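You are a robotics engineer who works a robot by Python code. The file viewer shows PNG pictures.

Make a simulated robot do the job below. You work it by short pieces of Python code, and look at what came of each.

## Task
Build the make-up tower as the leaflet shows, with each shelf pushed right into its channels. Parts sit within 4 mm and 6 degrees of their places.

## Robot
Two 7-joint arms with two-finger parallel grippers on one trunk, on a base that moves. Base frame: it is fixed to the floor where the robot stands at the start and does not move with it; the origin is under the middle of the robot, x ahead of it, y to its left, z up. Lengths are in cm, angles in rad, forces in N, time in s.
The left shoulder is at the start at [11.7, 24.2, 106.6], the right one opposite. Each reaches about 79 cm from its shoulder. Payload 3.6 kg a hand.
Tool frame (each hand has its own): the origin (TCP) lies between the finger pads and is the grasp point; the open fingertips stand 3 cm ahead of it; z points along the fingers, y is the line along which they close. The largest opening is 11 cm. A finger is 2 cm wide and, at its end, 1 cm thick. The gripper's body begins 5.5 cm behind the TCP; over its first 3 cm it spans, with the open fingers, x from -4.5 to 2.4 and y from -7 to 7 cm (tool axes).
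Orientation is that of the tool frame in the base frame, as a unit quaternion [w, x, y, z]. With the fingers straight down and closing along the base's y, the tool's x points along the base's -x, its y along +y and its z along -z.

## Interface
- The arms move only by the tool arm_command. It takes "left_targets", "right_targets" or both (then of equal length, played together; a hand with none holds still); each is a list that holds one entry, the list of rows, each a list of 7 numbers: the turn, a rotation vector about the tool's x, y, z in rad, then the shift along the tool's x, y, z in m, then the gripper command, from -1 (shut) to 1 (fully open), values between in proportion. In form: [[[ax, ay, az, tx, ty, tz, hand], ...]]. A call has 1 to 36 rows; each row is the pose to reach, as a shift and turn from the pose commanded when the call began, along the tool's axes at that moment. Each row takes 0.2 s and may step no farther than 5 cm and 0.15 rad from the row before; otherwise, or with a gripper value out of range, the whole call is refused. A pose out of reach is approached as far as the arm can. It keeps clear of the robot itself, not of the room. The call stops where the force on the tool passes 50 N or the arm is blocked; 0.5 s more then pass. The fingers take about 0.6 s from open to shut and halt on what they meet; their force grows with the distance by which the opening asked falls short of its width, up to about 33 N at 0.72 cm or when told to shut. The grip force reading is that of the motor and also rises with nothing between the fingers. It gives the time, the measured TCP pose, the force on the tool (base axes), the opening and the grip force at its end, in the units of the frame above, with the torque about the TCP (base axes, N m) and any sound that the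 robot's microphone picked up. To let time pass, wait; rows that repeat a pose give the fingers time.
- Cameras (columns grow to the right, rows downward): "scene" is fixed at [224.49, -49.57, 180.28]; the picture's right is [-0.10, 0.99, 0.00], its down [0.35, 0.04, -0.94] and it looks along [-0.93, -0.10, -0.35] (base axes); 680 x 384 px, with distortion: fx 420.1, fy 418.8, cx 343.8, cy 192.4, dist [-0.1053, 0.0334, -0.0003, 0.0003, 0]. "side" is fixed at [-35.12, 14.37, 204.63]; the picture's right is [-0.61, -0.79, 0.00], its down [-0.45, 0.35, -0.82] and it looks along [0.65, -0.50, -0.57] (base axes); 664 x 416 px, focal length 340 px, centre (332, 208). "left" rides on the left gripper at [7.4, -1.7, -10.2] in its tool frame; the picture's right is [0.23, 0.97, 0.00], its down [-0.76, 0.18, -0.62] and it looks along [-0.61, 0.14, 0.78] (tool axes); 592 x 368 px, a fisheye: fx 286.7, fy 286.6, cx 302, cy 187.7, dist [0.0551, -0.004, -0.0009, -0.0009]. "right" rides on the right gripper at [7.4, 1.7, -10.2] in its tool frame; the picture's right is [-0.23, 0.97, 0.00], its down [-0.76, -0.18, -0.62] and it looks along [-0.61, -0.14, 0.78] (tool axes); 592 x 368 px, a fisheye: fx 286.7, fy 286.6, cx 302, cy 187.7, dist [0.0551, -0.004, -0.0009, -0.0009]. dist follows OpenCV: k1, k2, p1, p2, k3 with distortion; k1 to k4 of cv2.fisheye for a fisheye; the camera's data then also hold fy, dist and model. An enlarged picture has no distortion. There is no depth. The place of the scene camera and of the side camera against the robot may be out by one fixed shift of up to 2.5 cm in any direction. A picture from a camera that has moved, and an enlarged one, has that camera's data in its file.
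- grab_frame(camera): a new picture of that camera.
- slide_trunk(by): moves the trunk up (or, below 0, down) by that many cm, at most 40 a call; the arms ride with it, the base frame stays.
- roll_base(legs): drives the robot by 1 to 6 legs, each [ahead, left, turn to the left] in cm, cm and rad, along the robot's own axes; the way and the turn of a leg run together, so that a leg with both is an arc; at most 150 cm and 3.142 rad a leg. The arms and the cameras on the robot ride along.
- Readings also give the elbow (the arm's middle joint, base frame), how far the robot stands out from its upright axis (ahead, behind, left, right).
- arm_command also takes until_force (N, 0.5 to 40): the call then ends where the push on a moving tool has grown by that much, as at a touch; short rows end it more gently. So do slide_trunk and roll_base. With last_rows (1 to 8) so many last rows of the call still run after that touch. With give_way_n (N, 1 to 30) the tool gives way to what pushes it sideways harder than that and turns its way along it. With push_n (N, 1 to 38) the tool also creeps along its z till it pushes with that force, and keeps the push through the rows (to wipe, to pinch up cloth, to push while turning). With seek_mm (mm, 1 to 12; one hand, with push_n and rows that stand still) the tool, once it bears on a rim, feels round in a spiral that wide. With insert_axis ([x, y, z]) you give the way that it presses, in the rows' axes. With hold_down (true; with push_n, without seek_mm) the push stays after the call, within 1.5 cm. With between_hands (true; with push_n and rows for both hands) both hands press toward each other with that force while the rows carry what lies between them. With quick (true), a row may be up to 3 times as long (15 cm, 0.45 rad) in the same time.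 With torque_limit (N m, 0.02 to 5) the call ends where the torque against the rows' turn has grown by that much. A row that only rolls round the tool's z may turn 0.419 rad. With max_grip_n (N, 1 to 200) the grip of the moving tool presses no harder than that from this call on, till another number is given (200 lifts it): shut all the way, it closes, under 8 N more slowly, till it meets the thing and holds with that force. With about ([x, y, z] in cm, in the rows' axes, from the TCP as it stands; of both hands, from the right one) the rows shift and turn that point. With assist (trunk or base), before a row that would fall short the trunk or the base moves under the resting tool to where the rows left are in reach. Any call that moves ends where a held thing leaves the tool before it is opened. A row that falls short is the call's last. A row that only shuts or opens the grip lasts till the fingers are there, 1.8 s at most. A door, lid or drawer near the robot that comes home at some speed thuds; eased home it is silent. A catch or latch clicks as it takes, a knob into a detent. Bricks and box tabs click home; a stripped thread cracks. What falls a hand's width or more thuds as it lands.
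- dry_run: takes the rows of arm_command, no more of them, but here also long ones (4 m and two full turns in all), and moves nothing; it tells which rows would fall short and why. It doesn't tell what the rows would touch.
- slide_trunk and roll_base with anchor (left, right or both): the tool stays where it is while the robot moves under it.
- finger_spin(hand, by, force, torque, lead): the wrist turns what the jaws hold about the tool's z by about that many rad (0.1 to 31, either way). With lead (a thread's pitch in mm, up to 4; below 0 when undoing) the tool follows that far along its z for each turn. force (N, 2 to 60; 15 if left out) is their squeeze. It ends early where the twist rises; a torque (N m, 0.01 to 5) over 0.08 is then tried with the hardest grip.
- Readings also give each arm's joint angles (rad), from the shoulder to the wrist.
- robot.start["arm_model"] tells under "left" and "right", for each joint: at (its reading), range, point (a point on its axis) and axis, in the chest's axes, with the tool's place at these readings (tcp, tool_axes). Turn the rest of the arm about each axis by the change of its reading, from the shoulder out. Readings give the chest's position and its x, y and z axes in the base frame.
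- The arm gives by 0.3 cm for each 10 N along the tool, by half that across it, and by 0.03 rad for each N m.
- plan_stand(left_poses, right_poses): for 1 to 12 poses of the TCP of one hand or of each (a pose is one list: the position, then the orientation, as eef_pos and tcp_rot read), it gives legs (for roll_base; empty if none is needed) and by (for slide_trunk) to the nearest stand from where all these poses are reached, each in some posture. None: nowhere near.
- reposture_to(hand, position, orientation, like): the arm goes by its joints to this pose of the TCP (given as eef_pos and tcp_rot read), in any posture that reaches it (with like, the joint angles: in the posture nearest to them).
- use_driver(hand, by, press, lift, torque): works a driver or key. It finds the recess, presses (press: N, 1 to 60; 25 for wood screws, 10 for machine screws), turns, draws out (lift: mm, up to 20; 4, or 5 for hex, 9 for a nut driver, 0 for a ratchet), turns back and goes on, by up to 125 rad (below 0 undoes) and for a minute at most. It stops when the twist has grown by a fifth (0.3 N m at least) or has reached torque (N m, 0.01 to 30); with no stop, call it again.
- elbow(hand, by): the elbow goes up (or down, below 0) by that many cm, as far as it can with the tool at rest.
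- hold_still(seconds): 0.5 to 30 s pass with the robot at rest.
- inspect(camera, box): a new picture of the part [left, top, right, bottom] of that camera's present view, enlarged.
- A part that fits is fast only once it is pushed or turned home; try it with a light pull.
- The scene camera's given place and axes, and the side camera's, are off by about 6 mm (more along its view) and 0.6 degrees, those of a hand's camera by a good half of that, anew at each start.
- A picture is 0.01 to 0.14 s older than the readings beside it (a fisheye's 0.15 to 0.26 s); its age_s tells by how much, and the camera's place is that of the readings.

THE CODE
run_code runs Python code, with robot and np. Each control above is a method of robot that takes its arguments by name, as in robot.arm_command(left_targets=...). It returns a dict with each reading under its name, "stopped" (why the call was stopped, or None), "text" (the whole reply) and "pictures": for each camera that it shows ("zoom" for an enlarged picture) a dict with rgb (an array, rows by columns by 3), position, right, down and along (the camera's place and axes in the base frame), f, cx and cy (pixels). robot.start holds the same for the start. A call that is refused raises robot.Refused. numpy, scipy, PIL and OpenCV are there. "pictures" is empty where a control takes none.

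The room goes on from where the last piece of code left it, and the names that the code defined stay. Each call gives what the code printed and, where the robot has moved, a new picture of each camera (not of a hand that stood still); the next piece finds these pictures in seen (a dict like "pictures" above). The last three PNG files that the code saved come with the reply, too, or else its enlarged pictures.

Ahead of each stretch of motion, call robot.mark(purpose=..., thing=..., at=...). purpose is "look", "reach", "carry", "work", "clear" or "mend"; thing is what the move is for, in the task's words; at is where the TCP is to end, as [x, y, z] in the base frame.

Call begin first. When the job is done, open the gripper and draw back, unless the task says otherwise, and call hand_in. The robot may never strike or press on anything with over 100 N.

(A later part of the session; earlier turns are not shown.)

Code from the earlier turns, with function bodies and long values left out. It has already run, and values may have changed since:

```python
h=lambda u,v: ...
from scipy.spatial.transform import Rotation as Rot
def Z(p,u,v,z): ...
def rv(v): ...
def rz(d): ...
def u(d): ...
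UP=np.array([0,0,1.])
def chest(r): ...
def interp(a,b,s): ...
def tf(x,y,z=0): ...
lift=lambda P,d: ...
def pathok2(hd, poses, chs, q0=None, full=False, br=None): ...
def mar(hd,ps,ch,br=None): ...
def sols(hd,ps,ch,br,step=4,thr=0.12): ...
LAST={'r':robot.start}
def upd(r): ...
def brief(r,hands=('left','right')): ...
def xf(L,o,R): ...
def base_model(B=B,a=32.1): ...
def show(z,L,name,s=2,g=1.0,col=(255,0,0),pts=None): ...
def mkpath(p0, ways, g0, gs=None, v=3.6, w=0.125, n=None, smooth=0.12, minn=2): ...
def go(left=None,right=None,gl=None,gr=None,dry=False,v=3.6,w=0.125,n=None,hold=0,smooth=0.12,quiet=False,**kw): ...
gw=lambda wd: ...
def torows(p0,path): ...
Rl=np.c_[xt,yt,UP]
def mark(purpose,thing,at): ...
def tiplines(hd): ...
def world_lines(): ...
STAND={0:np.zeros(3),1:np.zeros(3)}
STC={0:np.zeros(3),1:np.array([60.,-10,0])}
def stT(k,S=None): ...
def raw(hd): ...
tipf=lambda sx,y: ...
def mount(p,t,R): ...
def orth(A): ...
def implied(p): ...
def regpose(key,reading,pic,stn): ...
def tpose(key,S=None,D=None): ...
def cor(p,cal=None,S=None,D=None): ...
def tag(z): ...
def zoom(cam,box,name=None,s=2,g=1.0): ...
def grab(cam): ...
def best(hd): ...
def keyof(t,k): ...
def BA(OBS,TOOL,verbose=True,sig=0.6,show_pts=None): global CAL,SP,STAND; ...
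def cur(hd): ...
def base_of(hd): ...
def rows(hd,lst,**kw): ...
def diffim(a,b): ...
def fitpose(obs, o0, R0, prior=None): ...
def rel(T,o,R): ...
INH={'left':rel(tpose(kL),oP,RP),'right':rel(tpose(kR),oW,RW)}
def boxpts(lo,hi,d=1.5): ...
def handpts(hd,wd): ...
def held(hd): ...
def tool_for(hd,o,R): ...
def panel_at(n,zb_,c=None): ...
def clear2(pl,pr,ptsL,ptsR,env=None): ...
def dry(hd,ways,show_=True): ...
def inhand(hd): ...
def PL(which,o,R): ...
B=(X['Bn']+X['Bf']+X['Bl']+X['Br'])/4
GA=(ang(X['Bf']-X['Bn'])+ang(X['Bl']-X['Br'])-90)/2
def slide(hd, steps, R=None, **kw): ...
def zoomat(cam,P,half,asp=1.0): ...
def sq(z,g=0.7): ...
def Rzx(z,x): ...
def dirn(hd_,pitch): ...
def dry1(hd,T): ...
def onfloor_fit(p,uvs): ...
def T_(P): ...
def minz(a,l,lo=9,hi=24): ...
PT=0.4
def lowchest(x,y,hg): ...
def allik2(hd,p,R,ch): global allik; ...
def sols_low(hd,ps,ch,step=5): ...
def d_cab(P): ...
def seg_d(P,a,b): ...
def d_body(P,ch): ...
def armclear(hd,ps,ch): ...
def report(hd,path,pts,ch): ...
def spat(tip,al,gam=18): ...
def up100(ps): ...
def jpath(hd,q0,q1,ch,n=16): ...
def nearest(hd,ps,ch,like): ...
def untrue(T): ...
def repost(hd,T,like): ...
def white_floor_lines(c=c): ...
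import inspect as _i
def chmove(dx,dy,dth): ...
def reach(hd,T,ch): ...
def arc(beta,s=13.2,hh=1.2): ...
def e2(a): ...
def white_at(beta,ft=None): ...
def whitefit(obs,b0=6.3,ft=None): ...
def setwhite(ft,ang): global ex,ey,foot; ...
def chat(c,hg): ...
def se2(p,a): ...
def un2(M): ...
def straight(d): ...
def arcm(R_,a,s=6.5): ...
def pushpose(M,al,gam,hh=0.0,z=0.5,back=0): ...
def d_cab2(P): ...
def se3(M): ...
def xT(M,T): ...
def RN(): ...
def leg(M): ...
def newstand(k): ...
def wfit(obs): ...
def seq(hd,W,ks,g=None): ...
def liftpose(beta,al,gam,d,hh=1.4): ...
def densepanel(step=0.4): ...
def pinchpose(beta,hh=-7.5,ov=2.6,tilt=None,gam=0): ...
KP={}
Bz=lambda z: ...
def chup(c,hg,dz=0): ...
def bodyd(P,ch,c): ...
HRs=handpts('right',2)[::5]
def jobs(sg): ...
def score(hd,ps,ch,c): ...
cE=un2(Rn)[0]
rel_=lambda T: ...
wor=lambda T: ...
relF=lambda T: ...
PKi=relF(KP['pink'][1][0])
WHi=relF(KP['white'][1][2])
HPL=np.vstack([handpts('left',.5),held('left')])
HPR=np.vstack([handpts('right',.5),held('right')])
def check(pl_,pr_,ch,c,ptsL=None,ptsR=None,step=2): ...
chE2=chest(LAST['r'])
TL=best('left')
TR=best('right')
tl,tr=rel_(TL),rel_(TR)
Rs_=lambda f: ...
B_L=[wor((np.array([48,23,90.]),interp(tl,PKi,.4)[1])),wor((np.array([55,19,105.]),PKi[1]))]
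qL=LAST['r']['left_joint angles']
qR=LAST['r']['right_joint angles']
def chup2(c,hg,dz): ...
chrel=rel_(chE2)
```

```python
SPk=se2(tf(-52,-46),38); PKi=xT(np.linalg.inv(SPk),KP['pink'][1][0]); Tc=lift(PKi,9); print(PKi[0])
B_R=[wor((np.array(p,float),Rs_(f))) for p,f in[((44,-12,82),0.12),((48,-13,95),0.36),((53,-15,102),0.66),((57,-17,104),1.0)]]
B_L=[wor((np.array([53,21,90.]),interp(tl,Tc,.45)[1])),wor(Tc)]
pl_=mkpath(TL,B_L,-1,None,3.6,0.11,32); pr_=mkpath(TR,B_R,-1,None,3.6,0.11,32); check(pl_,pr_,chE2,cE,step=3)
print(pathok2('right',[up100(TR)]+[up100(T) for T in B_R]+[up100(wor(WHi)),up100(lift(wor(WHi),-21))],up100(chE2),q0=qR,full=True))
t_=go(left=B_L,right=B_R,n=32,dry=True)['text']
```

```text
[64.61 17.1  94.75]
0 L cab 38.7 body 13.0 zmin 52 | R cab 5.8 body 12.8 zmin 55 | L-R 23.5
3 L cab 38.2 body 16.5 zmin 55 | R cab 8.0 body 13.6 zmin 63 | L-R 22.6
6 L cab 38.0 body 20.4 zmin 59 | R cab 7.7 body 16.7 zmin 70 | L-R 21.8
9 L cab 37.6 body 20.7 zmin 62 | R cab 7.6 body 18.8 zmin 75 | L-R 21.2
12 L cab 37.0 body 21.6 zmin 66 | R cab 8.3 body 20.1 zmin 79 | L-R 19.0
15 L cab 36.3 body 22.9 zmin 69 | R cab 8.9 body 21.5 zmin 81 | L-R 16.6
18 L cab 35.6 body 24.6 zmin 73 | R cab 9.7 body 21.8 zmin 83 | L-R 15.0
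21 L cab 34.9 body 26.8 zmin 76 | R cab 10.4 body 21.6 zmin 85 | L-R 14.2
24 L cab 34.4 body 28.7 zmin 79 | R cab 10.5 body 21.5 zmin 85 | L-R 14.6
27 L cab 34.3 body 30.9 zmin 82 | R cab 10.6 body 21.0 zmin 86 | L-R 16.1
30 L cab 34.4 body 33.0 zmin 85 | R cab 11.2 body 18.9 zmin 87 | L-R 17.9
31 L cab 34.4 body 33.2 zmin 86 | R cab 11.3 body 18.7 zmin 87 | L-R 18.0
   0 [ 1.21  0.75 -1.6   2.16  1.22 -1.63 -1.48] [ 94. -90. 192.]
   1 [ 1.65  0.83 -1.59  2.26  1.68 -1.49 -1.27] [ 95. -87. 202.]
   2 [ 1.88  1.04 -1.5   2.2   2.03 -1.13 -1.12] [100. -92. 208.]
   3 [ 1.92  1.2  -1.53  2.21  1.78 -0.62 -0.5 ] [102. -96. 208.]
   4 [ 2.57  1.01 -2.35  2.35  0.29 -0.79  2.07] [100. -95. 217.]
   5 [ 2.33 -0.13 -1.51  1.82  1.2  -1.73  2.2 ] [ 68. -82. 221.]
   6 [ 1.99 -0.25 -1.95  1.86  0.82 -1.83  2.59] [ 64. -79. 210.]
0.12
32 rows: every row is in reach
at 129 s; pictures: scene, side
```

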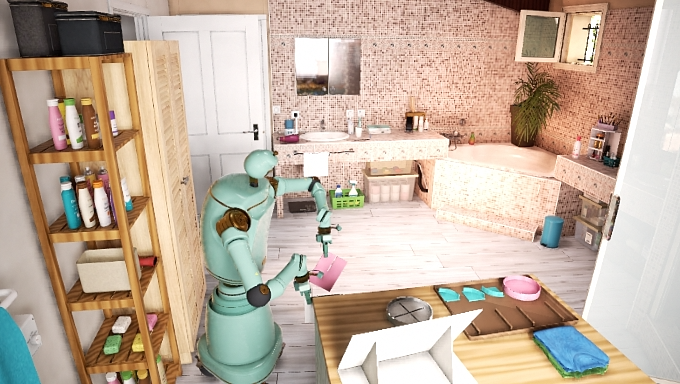

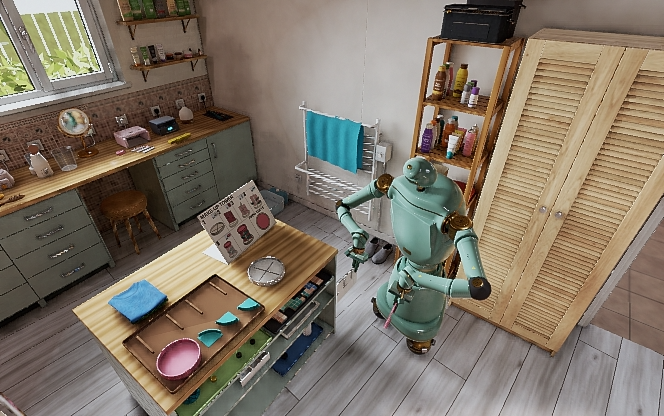

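```python
mark('mend','pink panel and white panel',B_R[-1][0])
r=go(left=B_L,right=B_R,n=32); print(r['stands out'])
o,R=inhand('right'); o2,R2=inhand('left'); ws=zoomat('side',(o+o2)/2+UP*8,32); show(ws,PL('white',o,R)+PL('pink',o2,R2),'b.png',g=0.8)
wc=zoomat('scene',(o+o2)/2+UP*8,32); show(wc,PL('white',o,R)+PL('pink',o2,R2),'a.png',g=1)
```

```text
left err [-0.05  0.25  0.1 ] rot deg [-0.26 -0.14  0.01]
right err [-0.07 -0.01  0.02] rot deg [-0.06 -0.03 -0.44]
t 135.8 stopped: None
left [34.75, -54.56, 103.89] F [1.0, -0.2, -1.8] T [-0.01, -0.11, 0.03] w 0.48 g 32.9 q [2.311, 0.063, -2.094, 0.93, 2.595, -2.33, -0.147] el [27.0, -78.87, 119.7]
right [68.38, -64.04, 104.05] F [0.1, -0.4, -1.6] T [-0.07, -0.02, 0.03] w 0.44 g 33.3 q [0.979, 0.805, -0.487, 2.358, 0.937, -1.283, 0.993] el [96.14, -93.18, 91.55]
  > left joints allow a turn about the tool's z of: [3.142, -3.316]
  > right joints allow a turn about the tool's z of: [2.793, -5.236]
[70.1, 31.2, 31.5, 53.2]
at 136 s; pictures: scene, right, left, side, b.png, a.png
```

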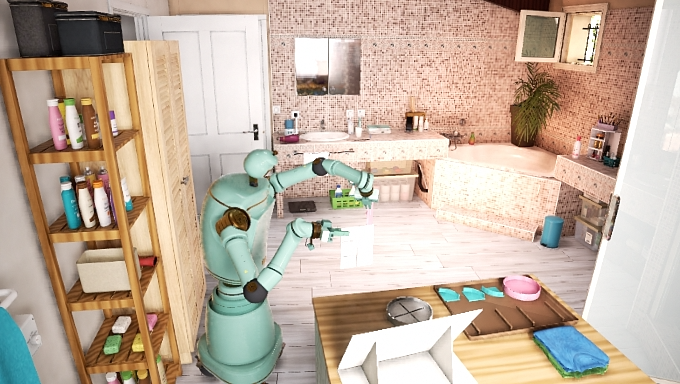

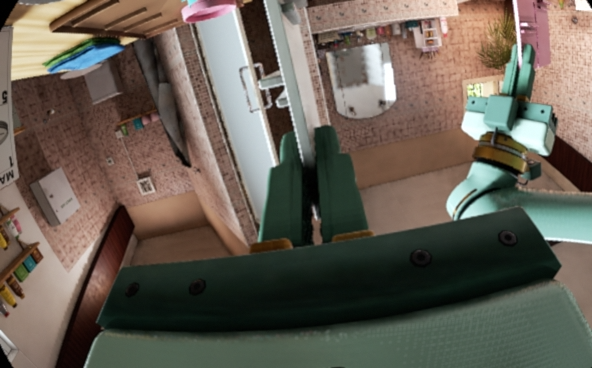

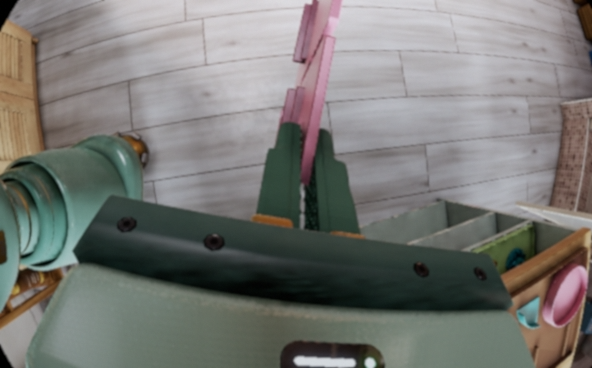

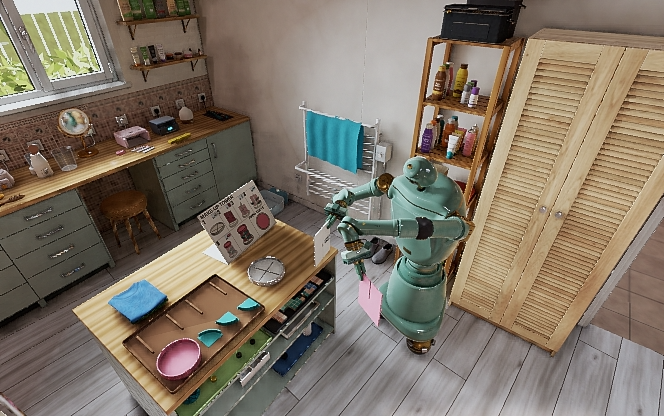

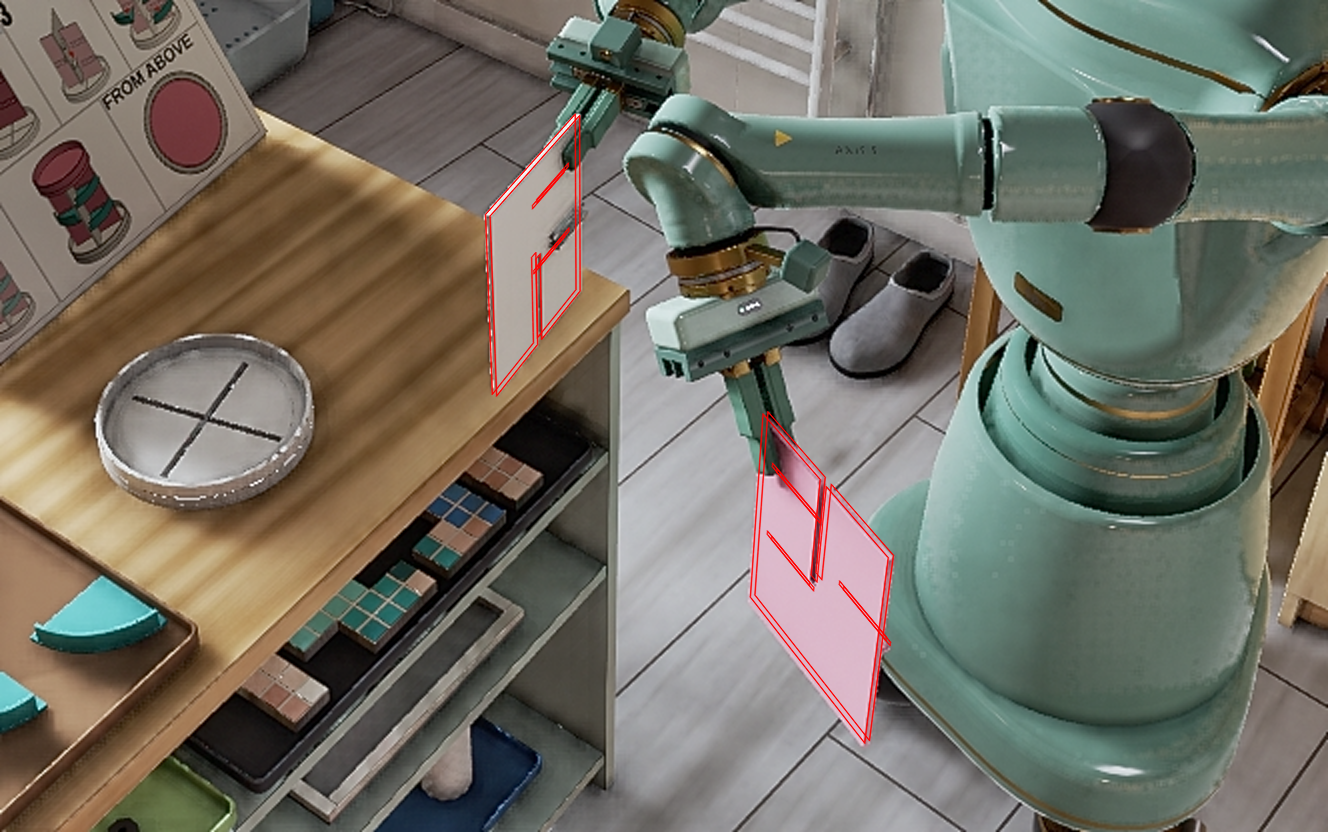

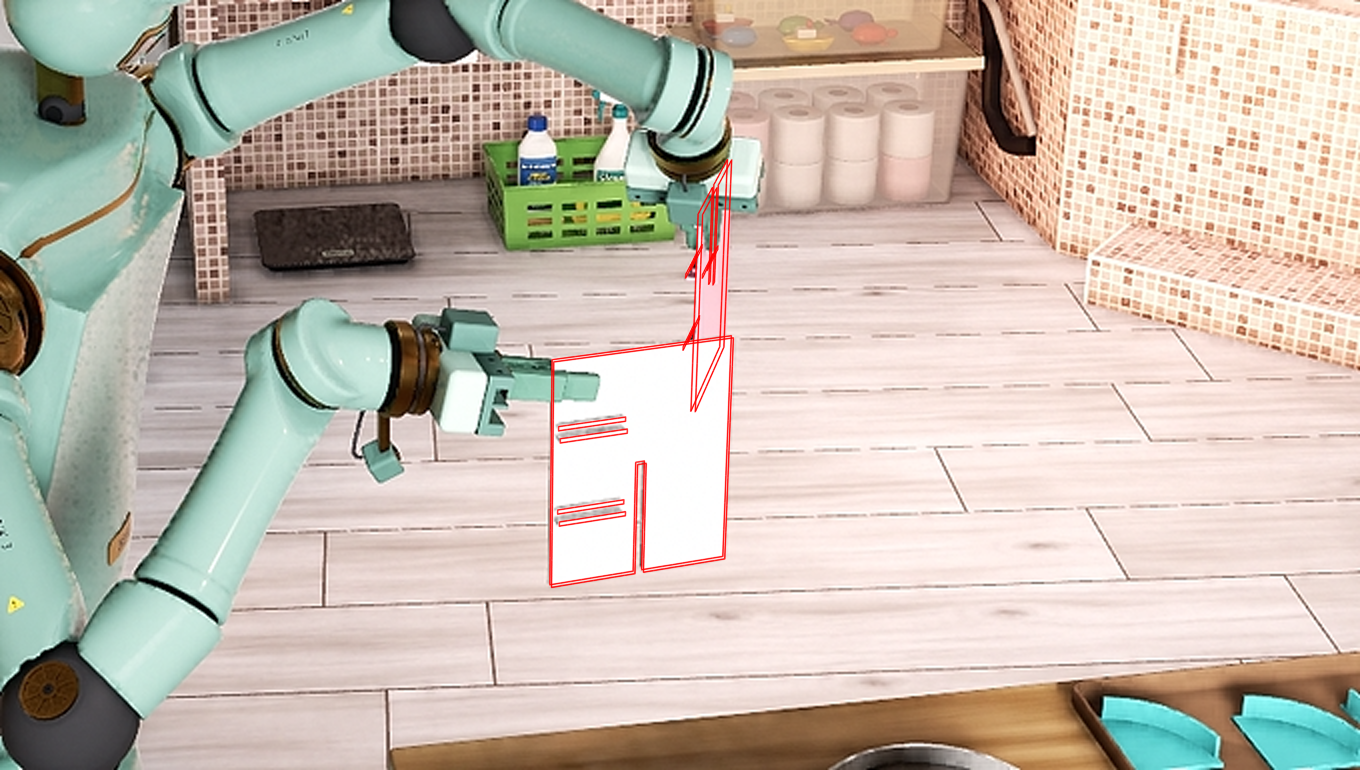

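```python
Rn=RN(); lg=leg(np.linalg.inv(Rn)@SPk); print(lg)
def along(lg,s):
    t=lg[2]*s; d=np.array(lg[:2])*s
    if abs(t)>1e-6: d=np.array([[np.sin(t),-(1-np.cos(t))],[1-np.cos(t),np.sin(t)]])@d/t
    return se2(d,np.degrees(t))
TL=best('left'); TR=best('right'); PA=TL[0]+HPL@TL[1].T; PB=TR[0]+HPR@TR[1].T; elR=np.array(LAST['r']['right_elbow'])
for s in np.linspace(0,1,6):
    M=Rn@along(lg,s)@np.linalg.inv(Rn); t,Rm=se3(M); tt=lambda P:((P@Rm.T+t-B)@Rl)
    print(round(s,1),'centre',tt(un2(Rn)[0])[:2].round(0),'elbow',tt(elR)[:2].round(0),'white xt max',tt(PB)[:,0].max().round(0),'pink xt',tt(PA)[:,0].max().round(0),'cab',d_cab(PA@Rm.T+t).min().round(1),d_cab(PB@Rm.T+t).min().round(1))
```

```text
[22.85070781663551, 14.452777789608643, -0.8647748842421547]
0.0 centre [-57. -72.] elbow [ -4. -59.] white xt max -15.0 pink xt -37.0 cab 34.4 11.4
0.2 centre [-58. -66.] elbow [ -4. -63.] white xt max -10.0 pink xt -27.0 cab 24.4 10.8
0.4 centre [-58. -61.] elbow [ -4. -67.] white xt max -4.0 pink xt -17.0 cab 14.9 9.7
0.6 centre [-57. -56.] elbow [ -5. -71.] white xt max 3.0 pink xt -8.0 cab 9.7 10.8
0.8 centre [-55. -51.] elbow [ -6. -75.] white xt max 10.0 pink xt 1.0 cab 6.9 10.8
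1.0 centre [-52. -46.] elbow [ -8. -78.] white xt max 17.0 pink xt 10.0 cab 6.9 10.8
at 136 s; pictures: none, as the robot has not moved
```

```python
print('leaflet corner',((Z(ws,265,135,75.95)-B)@Rl)[:2])
mark('carry','pink panel',lift(KP['pink'][1][0],9)[0])
r=upd(robot.roll_base(legs=[lg])); brief(r); print(r['robot x, y, heading'],((un2(RN())[0]-B)@Rl)[:2],un2(RN())[1]); newstand(7); STC[7]=np.array([70.,-50,0]); chP=chest(LAST['r'])
o2,R2=inhand('left'); print(o2,R2)
LB=base_model(B,GA)
ws=zoomat('side',B+UP*8,18); show(ws,PL('pink',o2,R2)+LB,'b.png',g=0.8)
wc=zoomat('scene',B+UP*8,18); show(wc,PL('pink',o2,R2)+LB,'a.png',g=1)
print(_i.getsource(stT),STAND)
```

```text
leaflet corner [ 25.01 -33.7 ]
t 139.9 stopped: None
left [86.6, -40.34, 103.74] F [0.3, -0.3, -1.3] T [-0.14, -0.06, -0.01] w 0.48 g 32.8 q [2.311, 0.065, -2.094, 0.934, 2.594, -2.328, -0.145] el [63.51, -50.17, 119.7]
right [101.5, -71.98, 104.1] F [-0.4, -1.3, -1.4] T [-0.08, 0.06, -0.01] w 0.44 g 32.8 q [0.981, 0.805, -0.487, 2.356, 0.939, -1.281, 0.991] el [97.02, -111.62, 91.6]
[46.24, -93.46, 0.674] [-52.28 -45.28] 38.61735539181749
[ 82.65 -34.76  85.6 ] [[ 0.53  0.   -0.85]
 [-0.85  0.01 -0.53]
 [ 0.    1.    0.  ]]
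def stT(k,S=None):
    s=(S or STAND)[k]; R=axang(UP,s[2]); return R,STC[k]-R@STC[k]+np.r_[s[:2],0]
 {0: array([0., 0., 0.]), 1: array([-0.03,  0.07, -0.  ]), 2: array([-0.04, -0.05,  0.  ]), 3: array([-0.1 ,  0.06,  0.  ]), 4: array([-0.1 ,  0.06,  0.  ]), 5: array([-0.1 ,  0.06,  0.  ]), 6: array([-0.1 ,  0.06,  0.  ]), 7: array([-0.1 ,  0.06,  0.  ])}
at 140 s; pictures: scene, right, left, side, b.png, a.png
```

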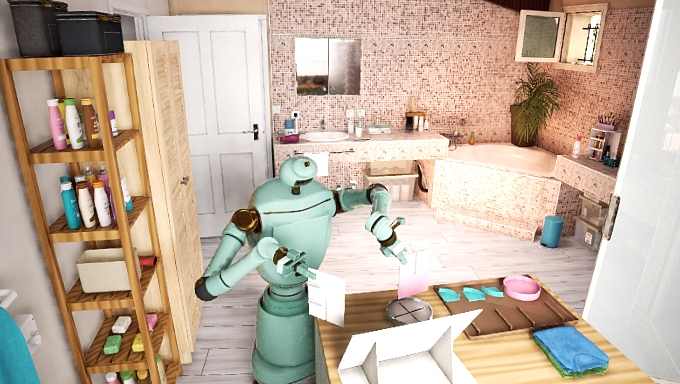

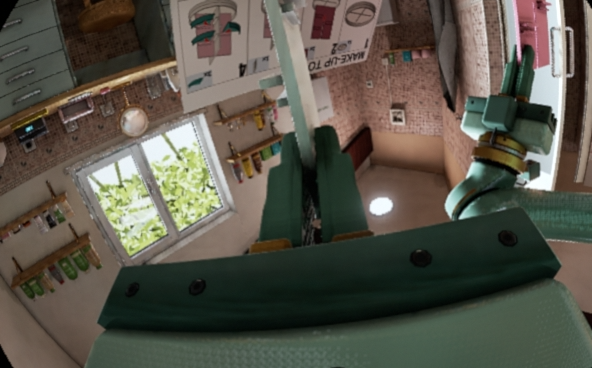

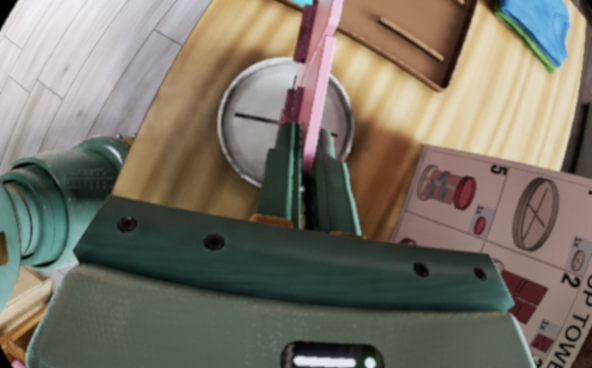

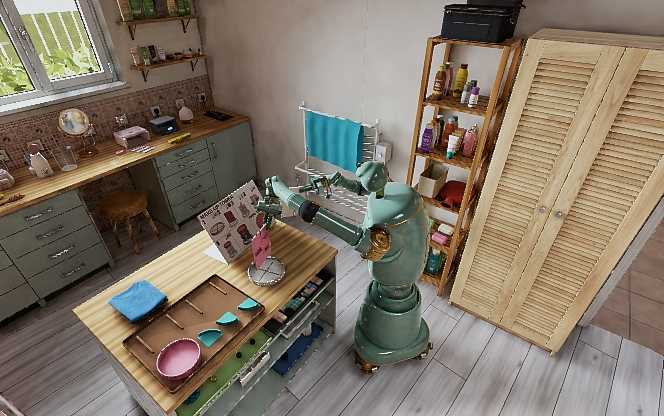

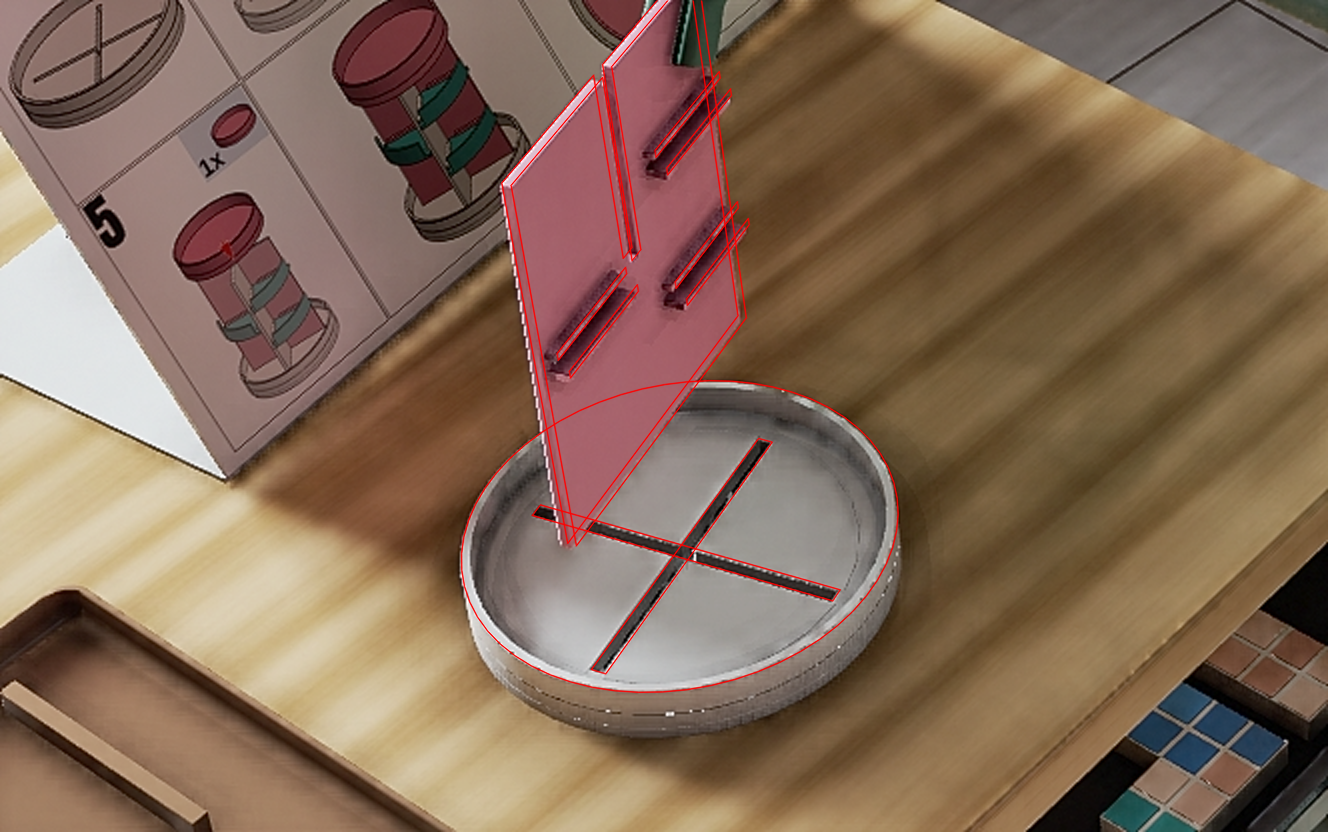

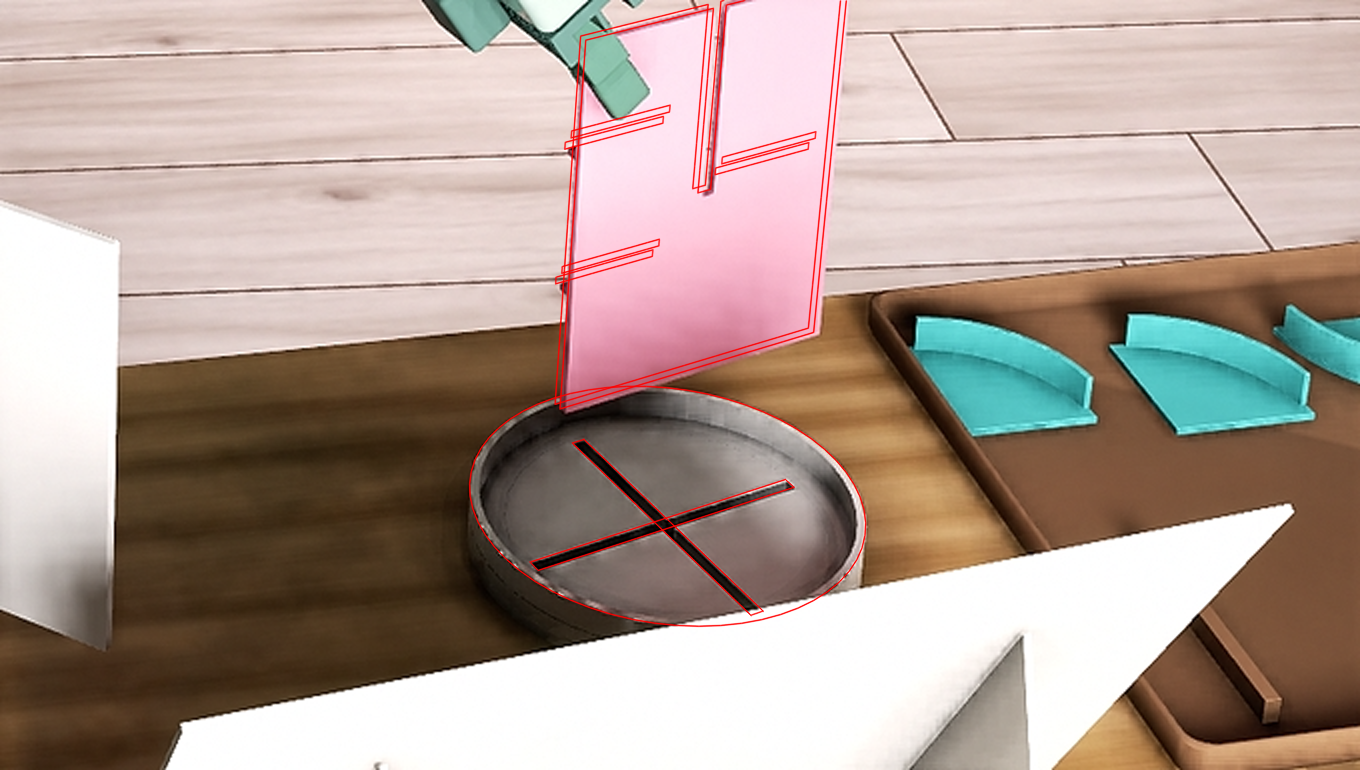

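```python
cpk=o2+R2@np.array([0,9.5,0])
ws=zoomat('side',cpk,11); show(ws,PL('pink',o2,R2),'b.png',g=0.8)
wc=zoomat('scene',cpk,11); show(wc,PL('pink',o2,R2),'a.png',g=1.3)
zb=zoomat('left',B,11); show(zb,PL('pink',o2,R2)+LB,'c.png',g=0.9)
```

```text
at 140 s; pictures: b.png, a.png, c.png
```

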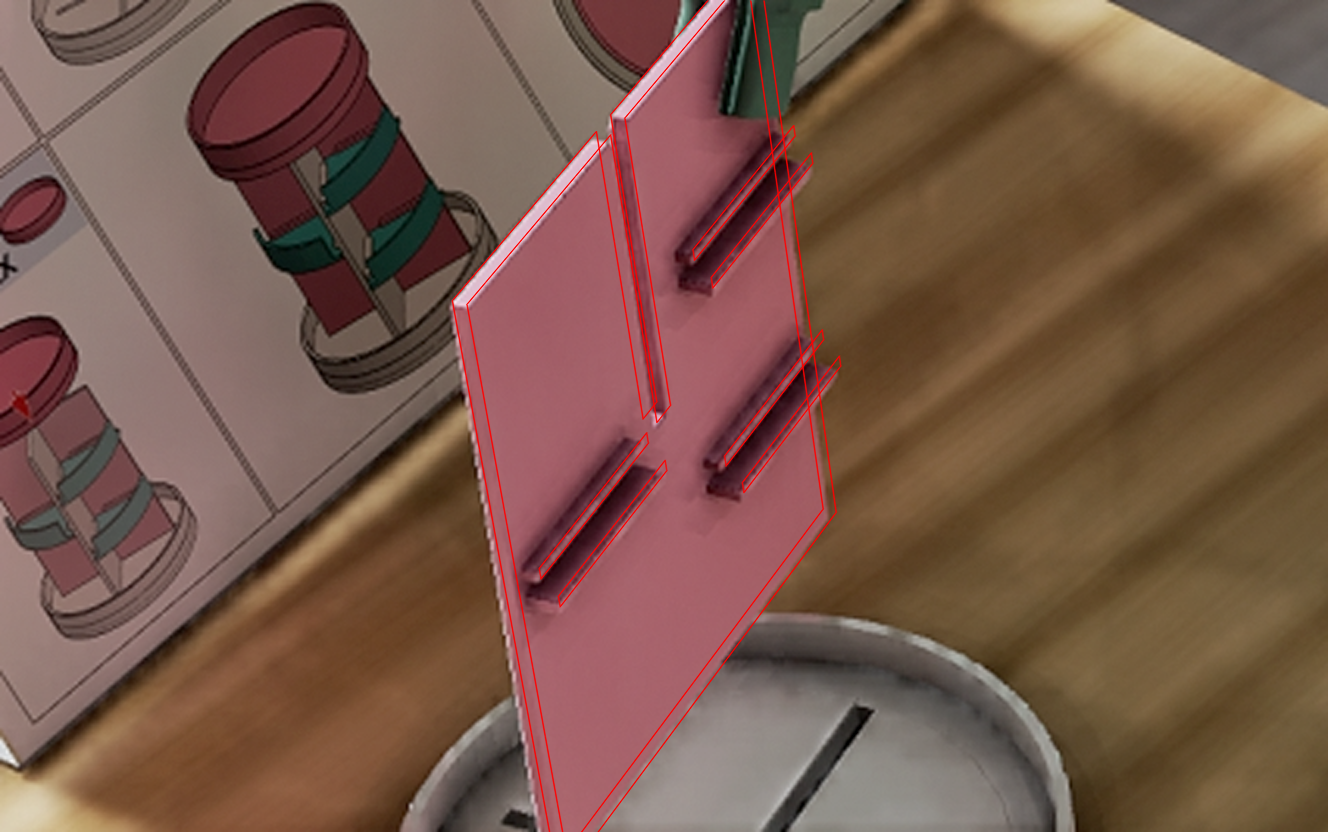

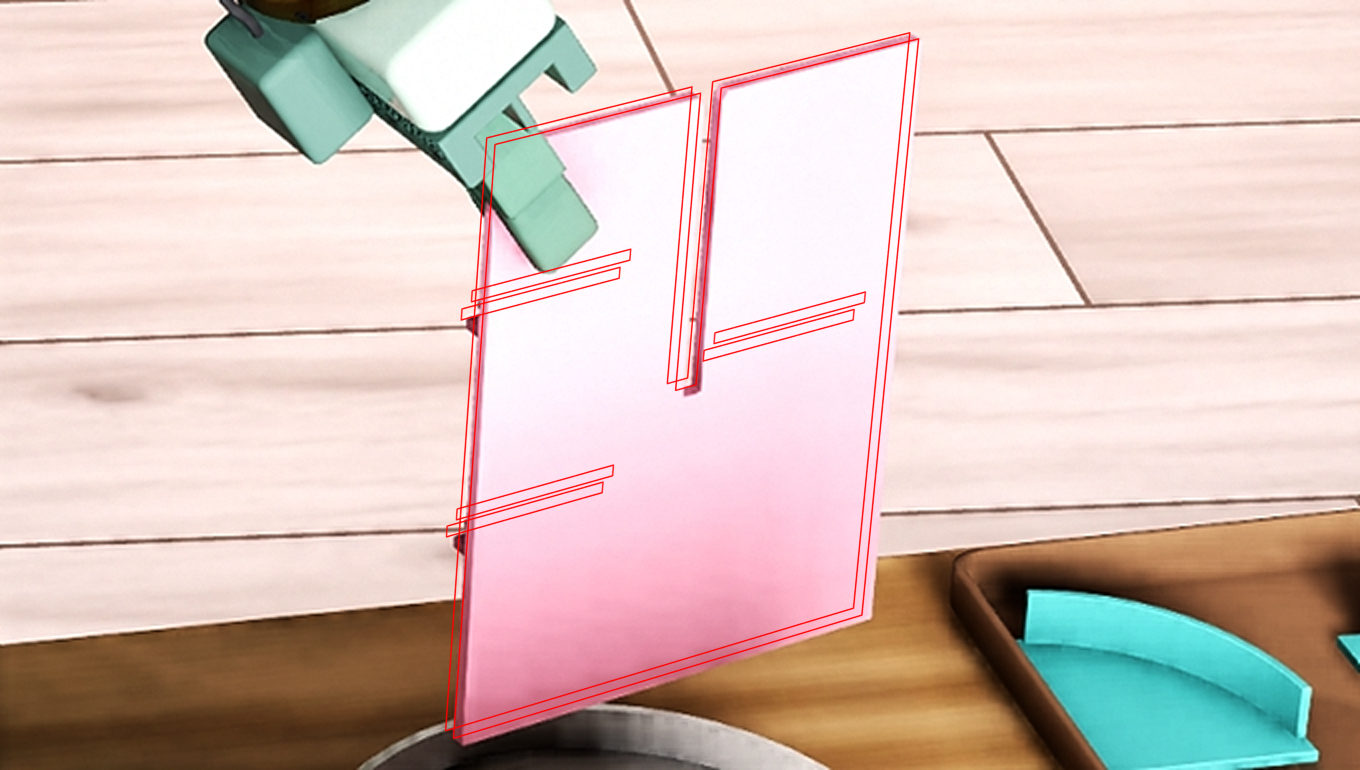

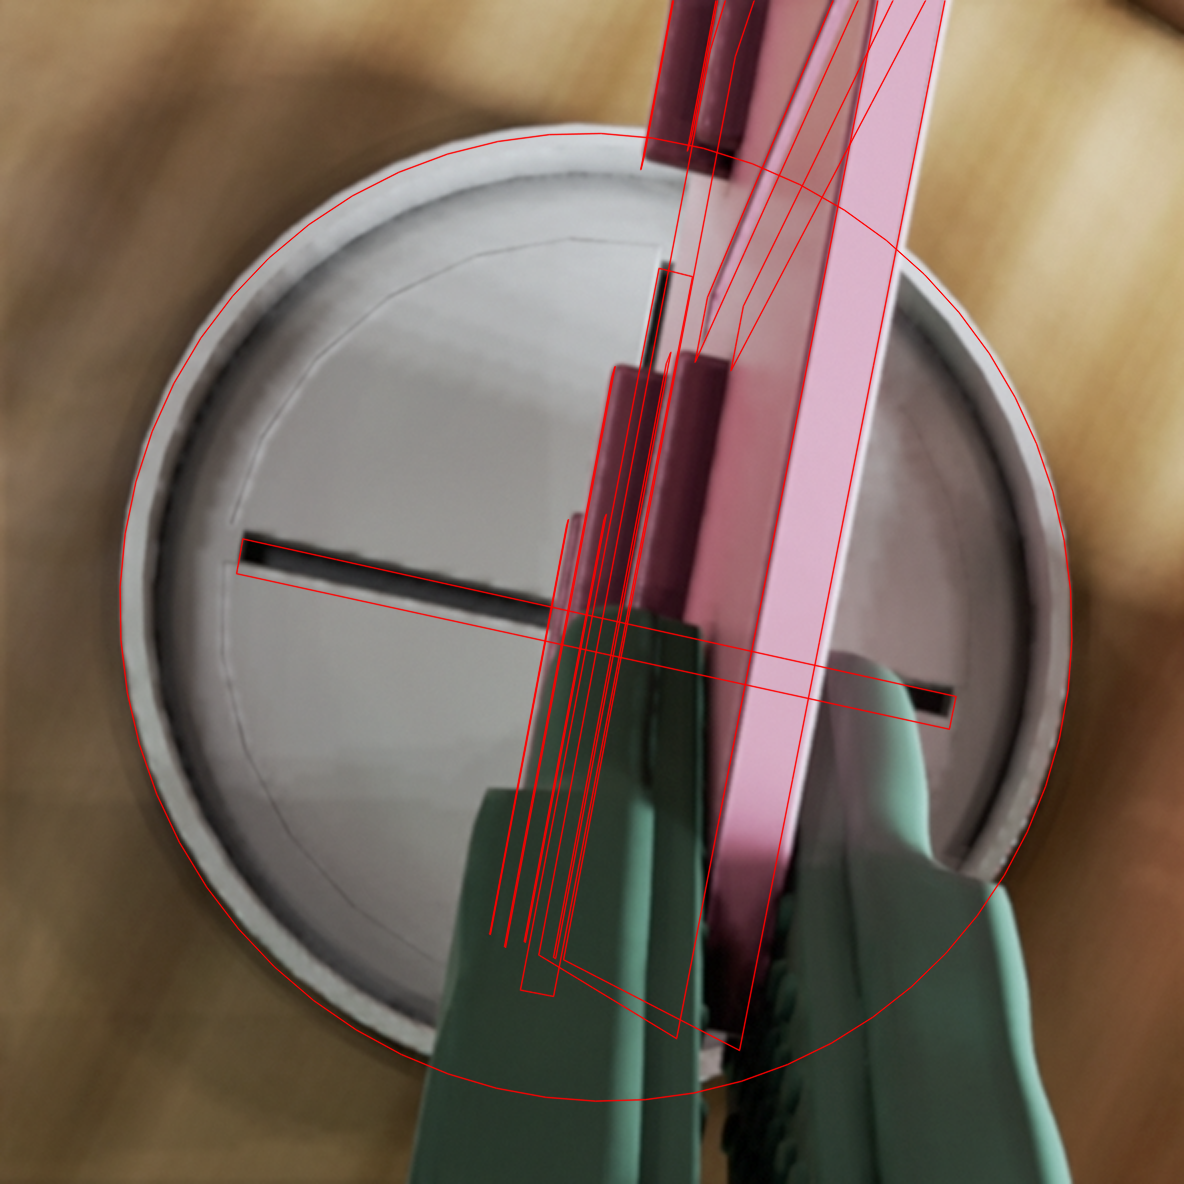

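```python
obs=[(wc,h(463,744),(7.14,0,-PT)),(wc,h(871,617),(-7.14,0,-PT)),(wc,h(919,40),(-7.14,18.95,-PT)),(wc,h(685,395),(.31,9.5,-PT)),(wc,h(700,391),(-.31,9.5,-PT)),
     (ws,h(467,306),(-7.14,18.95,0)),(ws,h(452,301),(-7.14,18.95,-PT)),(ws,h(828,520),(7.14,0,0)),(ws,h(556,610),(-6.9,9.26,.95)),(ws,h(738,499),(1.6,5.77,.95)),(ws,h(710,296),(1.6,12.76,.95))]
o3,R3=fitpose(obs,o2,R2,prior=[1,1,1,.02,.02,.02])
print('shift in panel frame',R2.T@(o3-o2),'rot',np.degrees(Rot.from_matrix(R2.T@R3).as_rotvec()), 'centre shift',R2.T@(o3+R3@[0,9.5,0]-o2-R2@[0,9.5,0]))
print(rel(best('left'),o3,R3))
```

```text
res [ 0.    0.   -0.   -0.01 -0.    0.03 -0.1  -0.   -0.01 -0.04 -0.    0.01  0.01  0.04 -0.01  0.03 -0.03 -0.01 -0.01 -0.01 -0.01 -0.08]
shift in panel frame [-0.22 -0.09 -0.16] rot [ 0.45 -0.02 -0.61] centre shift [-0.12 -0.09 -0.08]
(array([-4.66, -0.17, 18.93]), array([[-0.83,  0.56,  0.01],
       [-0.01, -0.  , -1.  ],
       [-0.56, -0.83,  0.01]]))
at 140 s; pictures: none, as the robot has not moved
```

```python
INH['left']=rel(best('left'),o3,R3)
Th=tool_for('left',*panel_at(GA+180,77.85)); mark('carry','pink panel',tool_for('left',*panel_at(GA+180,76.6))[0])
r=go(left=[Th],v=2.2)
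o2,R2=inhand('left'); ot,Rt=panel_at(GA+180,77.85); print(Rt.T@(o2-ot))
ws=zoomat('side',B+UP*1,9); show(ws,PL('pink',ot,Rt)+LB,'b.png',g=0.8)
wc=zoomat('scene',B+UP*1,6.5,1.6); show(wc,PL('pink',ot,Rt)+LB,'a.png',g=1.0); show(wc,[],'c.png',g=1.0)
```

```text
left err [-0.09 -0.06 -0.1 ] rot deg [ 0.17 -0.08  0.22]
t 142.2 stopped: None
left [87.17, -41.01, 96.04] F [-0.7, 0.2, -1.0] T [-0.09, -0.02, 0.0] w 0.48 g 33.3 q [2.185, 0.079, -2.086, 1.014, 2.44, -2.187, -0.112] el [64.14, -49.03, 116.07]
  > left joints allow a turn about the tool's z of: [3.316, -3.316]
[-0.03 -0.09  0.08]
at 142 s; pictures: scene, left, side, b.png, a.png, c.png
```

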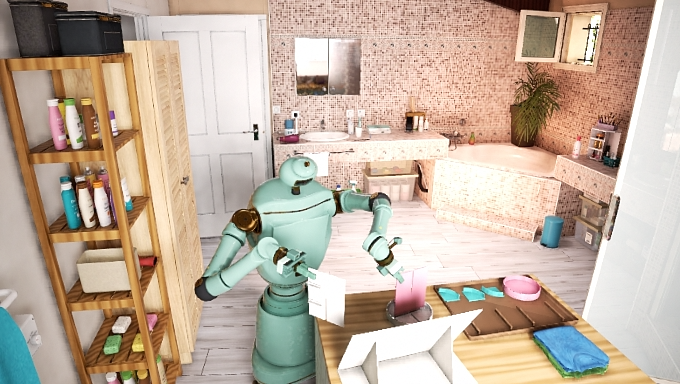

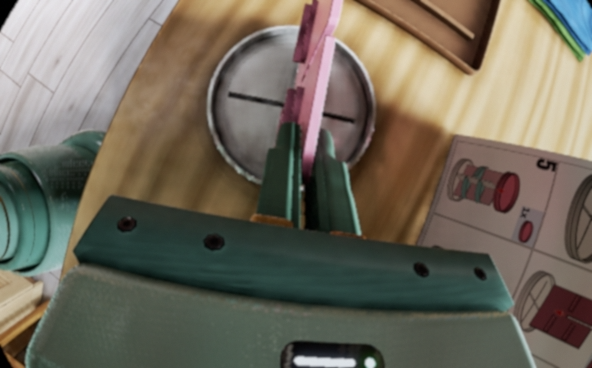

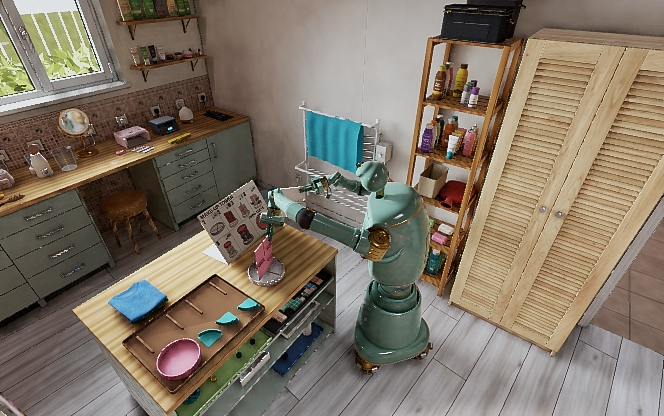

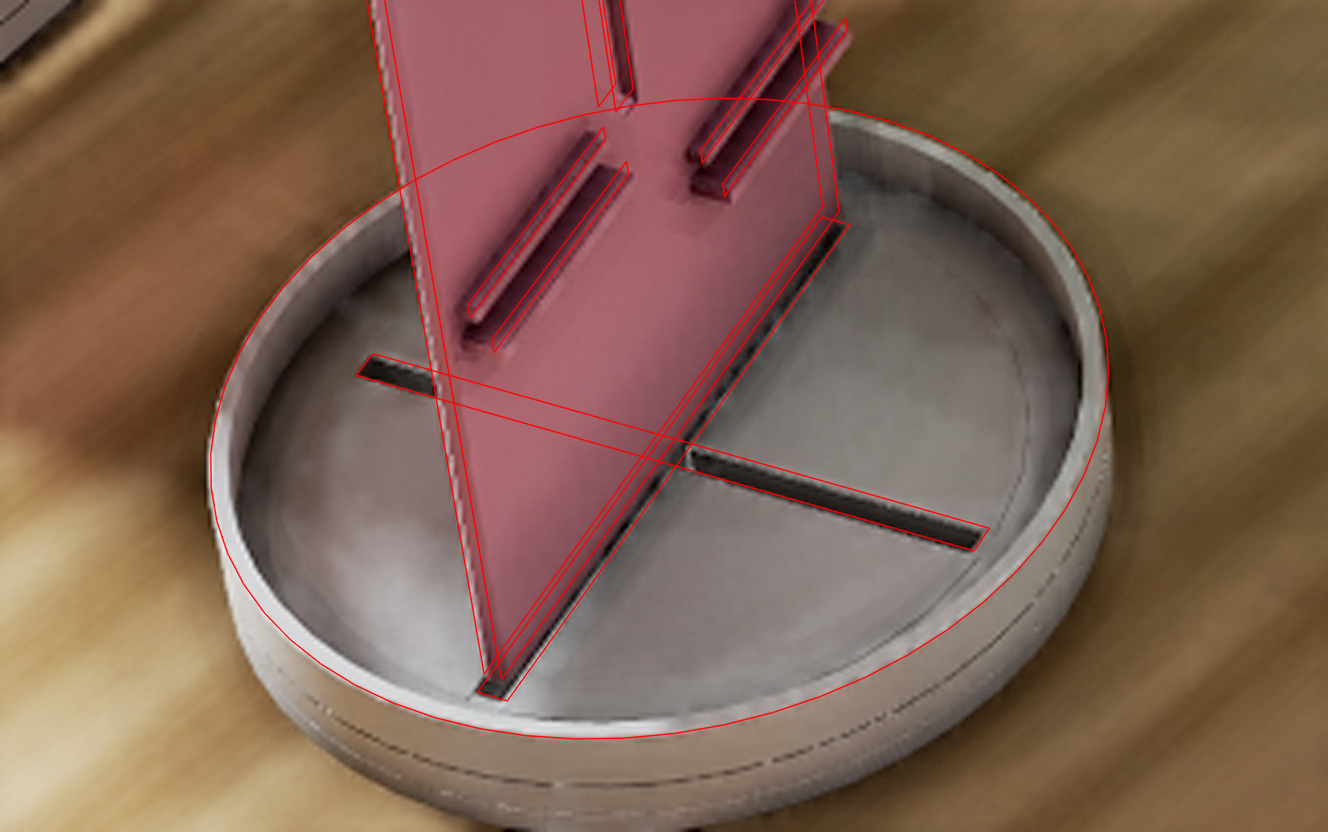

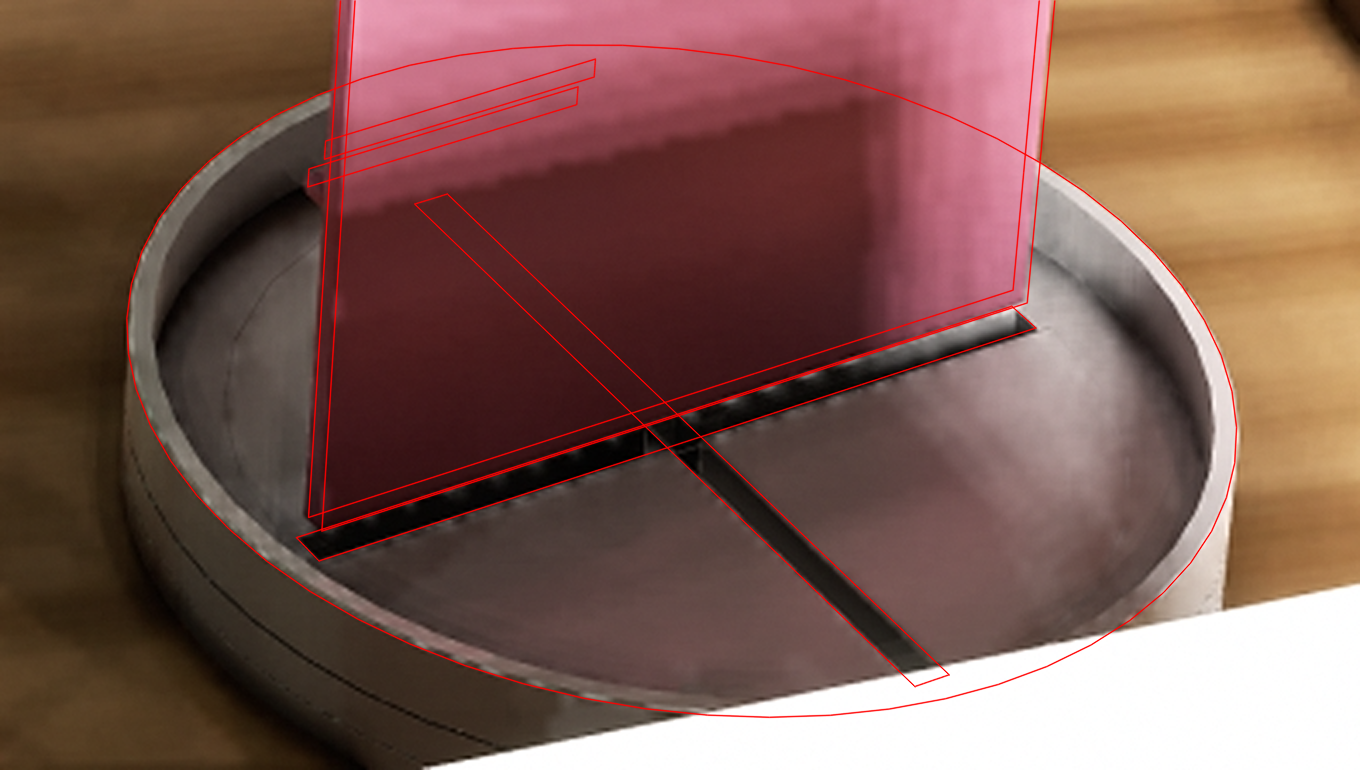

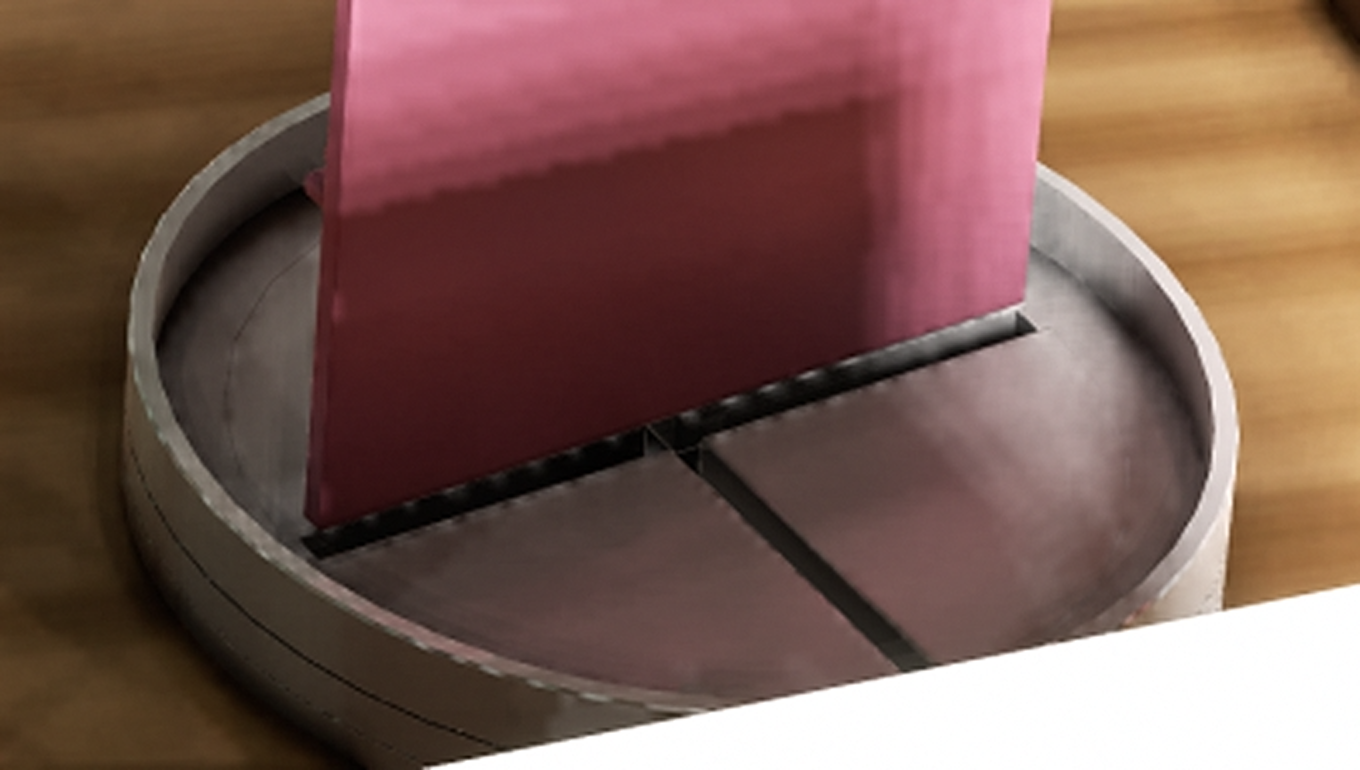

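```python
cn=-0.06*u(GA+180)
r=slide('left',[cn-UP*0.1,cn-UP*0.35,cn-UP*0.6,cn-UP*0.85,cn-UP*1.05,cn-UP*1.2,cn-UP*1.35,cn-UP*1.5],until_force=3)
o2,R2=inhand('left'); ot,Rt=panel_at(GA+180,76.6); print(Rt.T@(o2-ot))
wc=zoomat('scene',B+UP*8,11,1.6); show(wc,PL('pink',ot,Rt)+LB,'a.png',g=1.0)
ws=zoomat('side',B+UP*1,9); show(ws,PL('pink',ot,Rt)+LB,'b.png',g=0.8)
```

```text
t 143.6 stopped: stopped in row 5 (left hand): the force on the tool changed by as much as was asked; the commanded pose now lies on the row's line, as far along as the tool got
left [87.3, -41.08, 95.68] F [0.7, 0.2, -0.5] T [-0.07, -0.04, -0.03] w 0.48 g 32.8 q [2.171, 0.075, -2.082, 1.004, 2.428, -2.182, -0.117] el [64.11, -49.04, 115.92]
  > left joints allow a turn about the tool's z of: [3.316, -3.316]
  > stopped in row 5 (left hand): the force on the tool changed by as much as was asked; the commanded pose now lies on the row's line, as far along as the tool got
moved [ 0.05  0.01 -0.39]
[0.01 0.77 0.06]
at 144 s; pictures: scene, left, side, a.png, b.png
```

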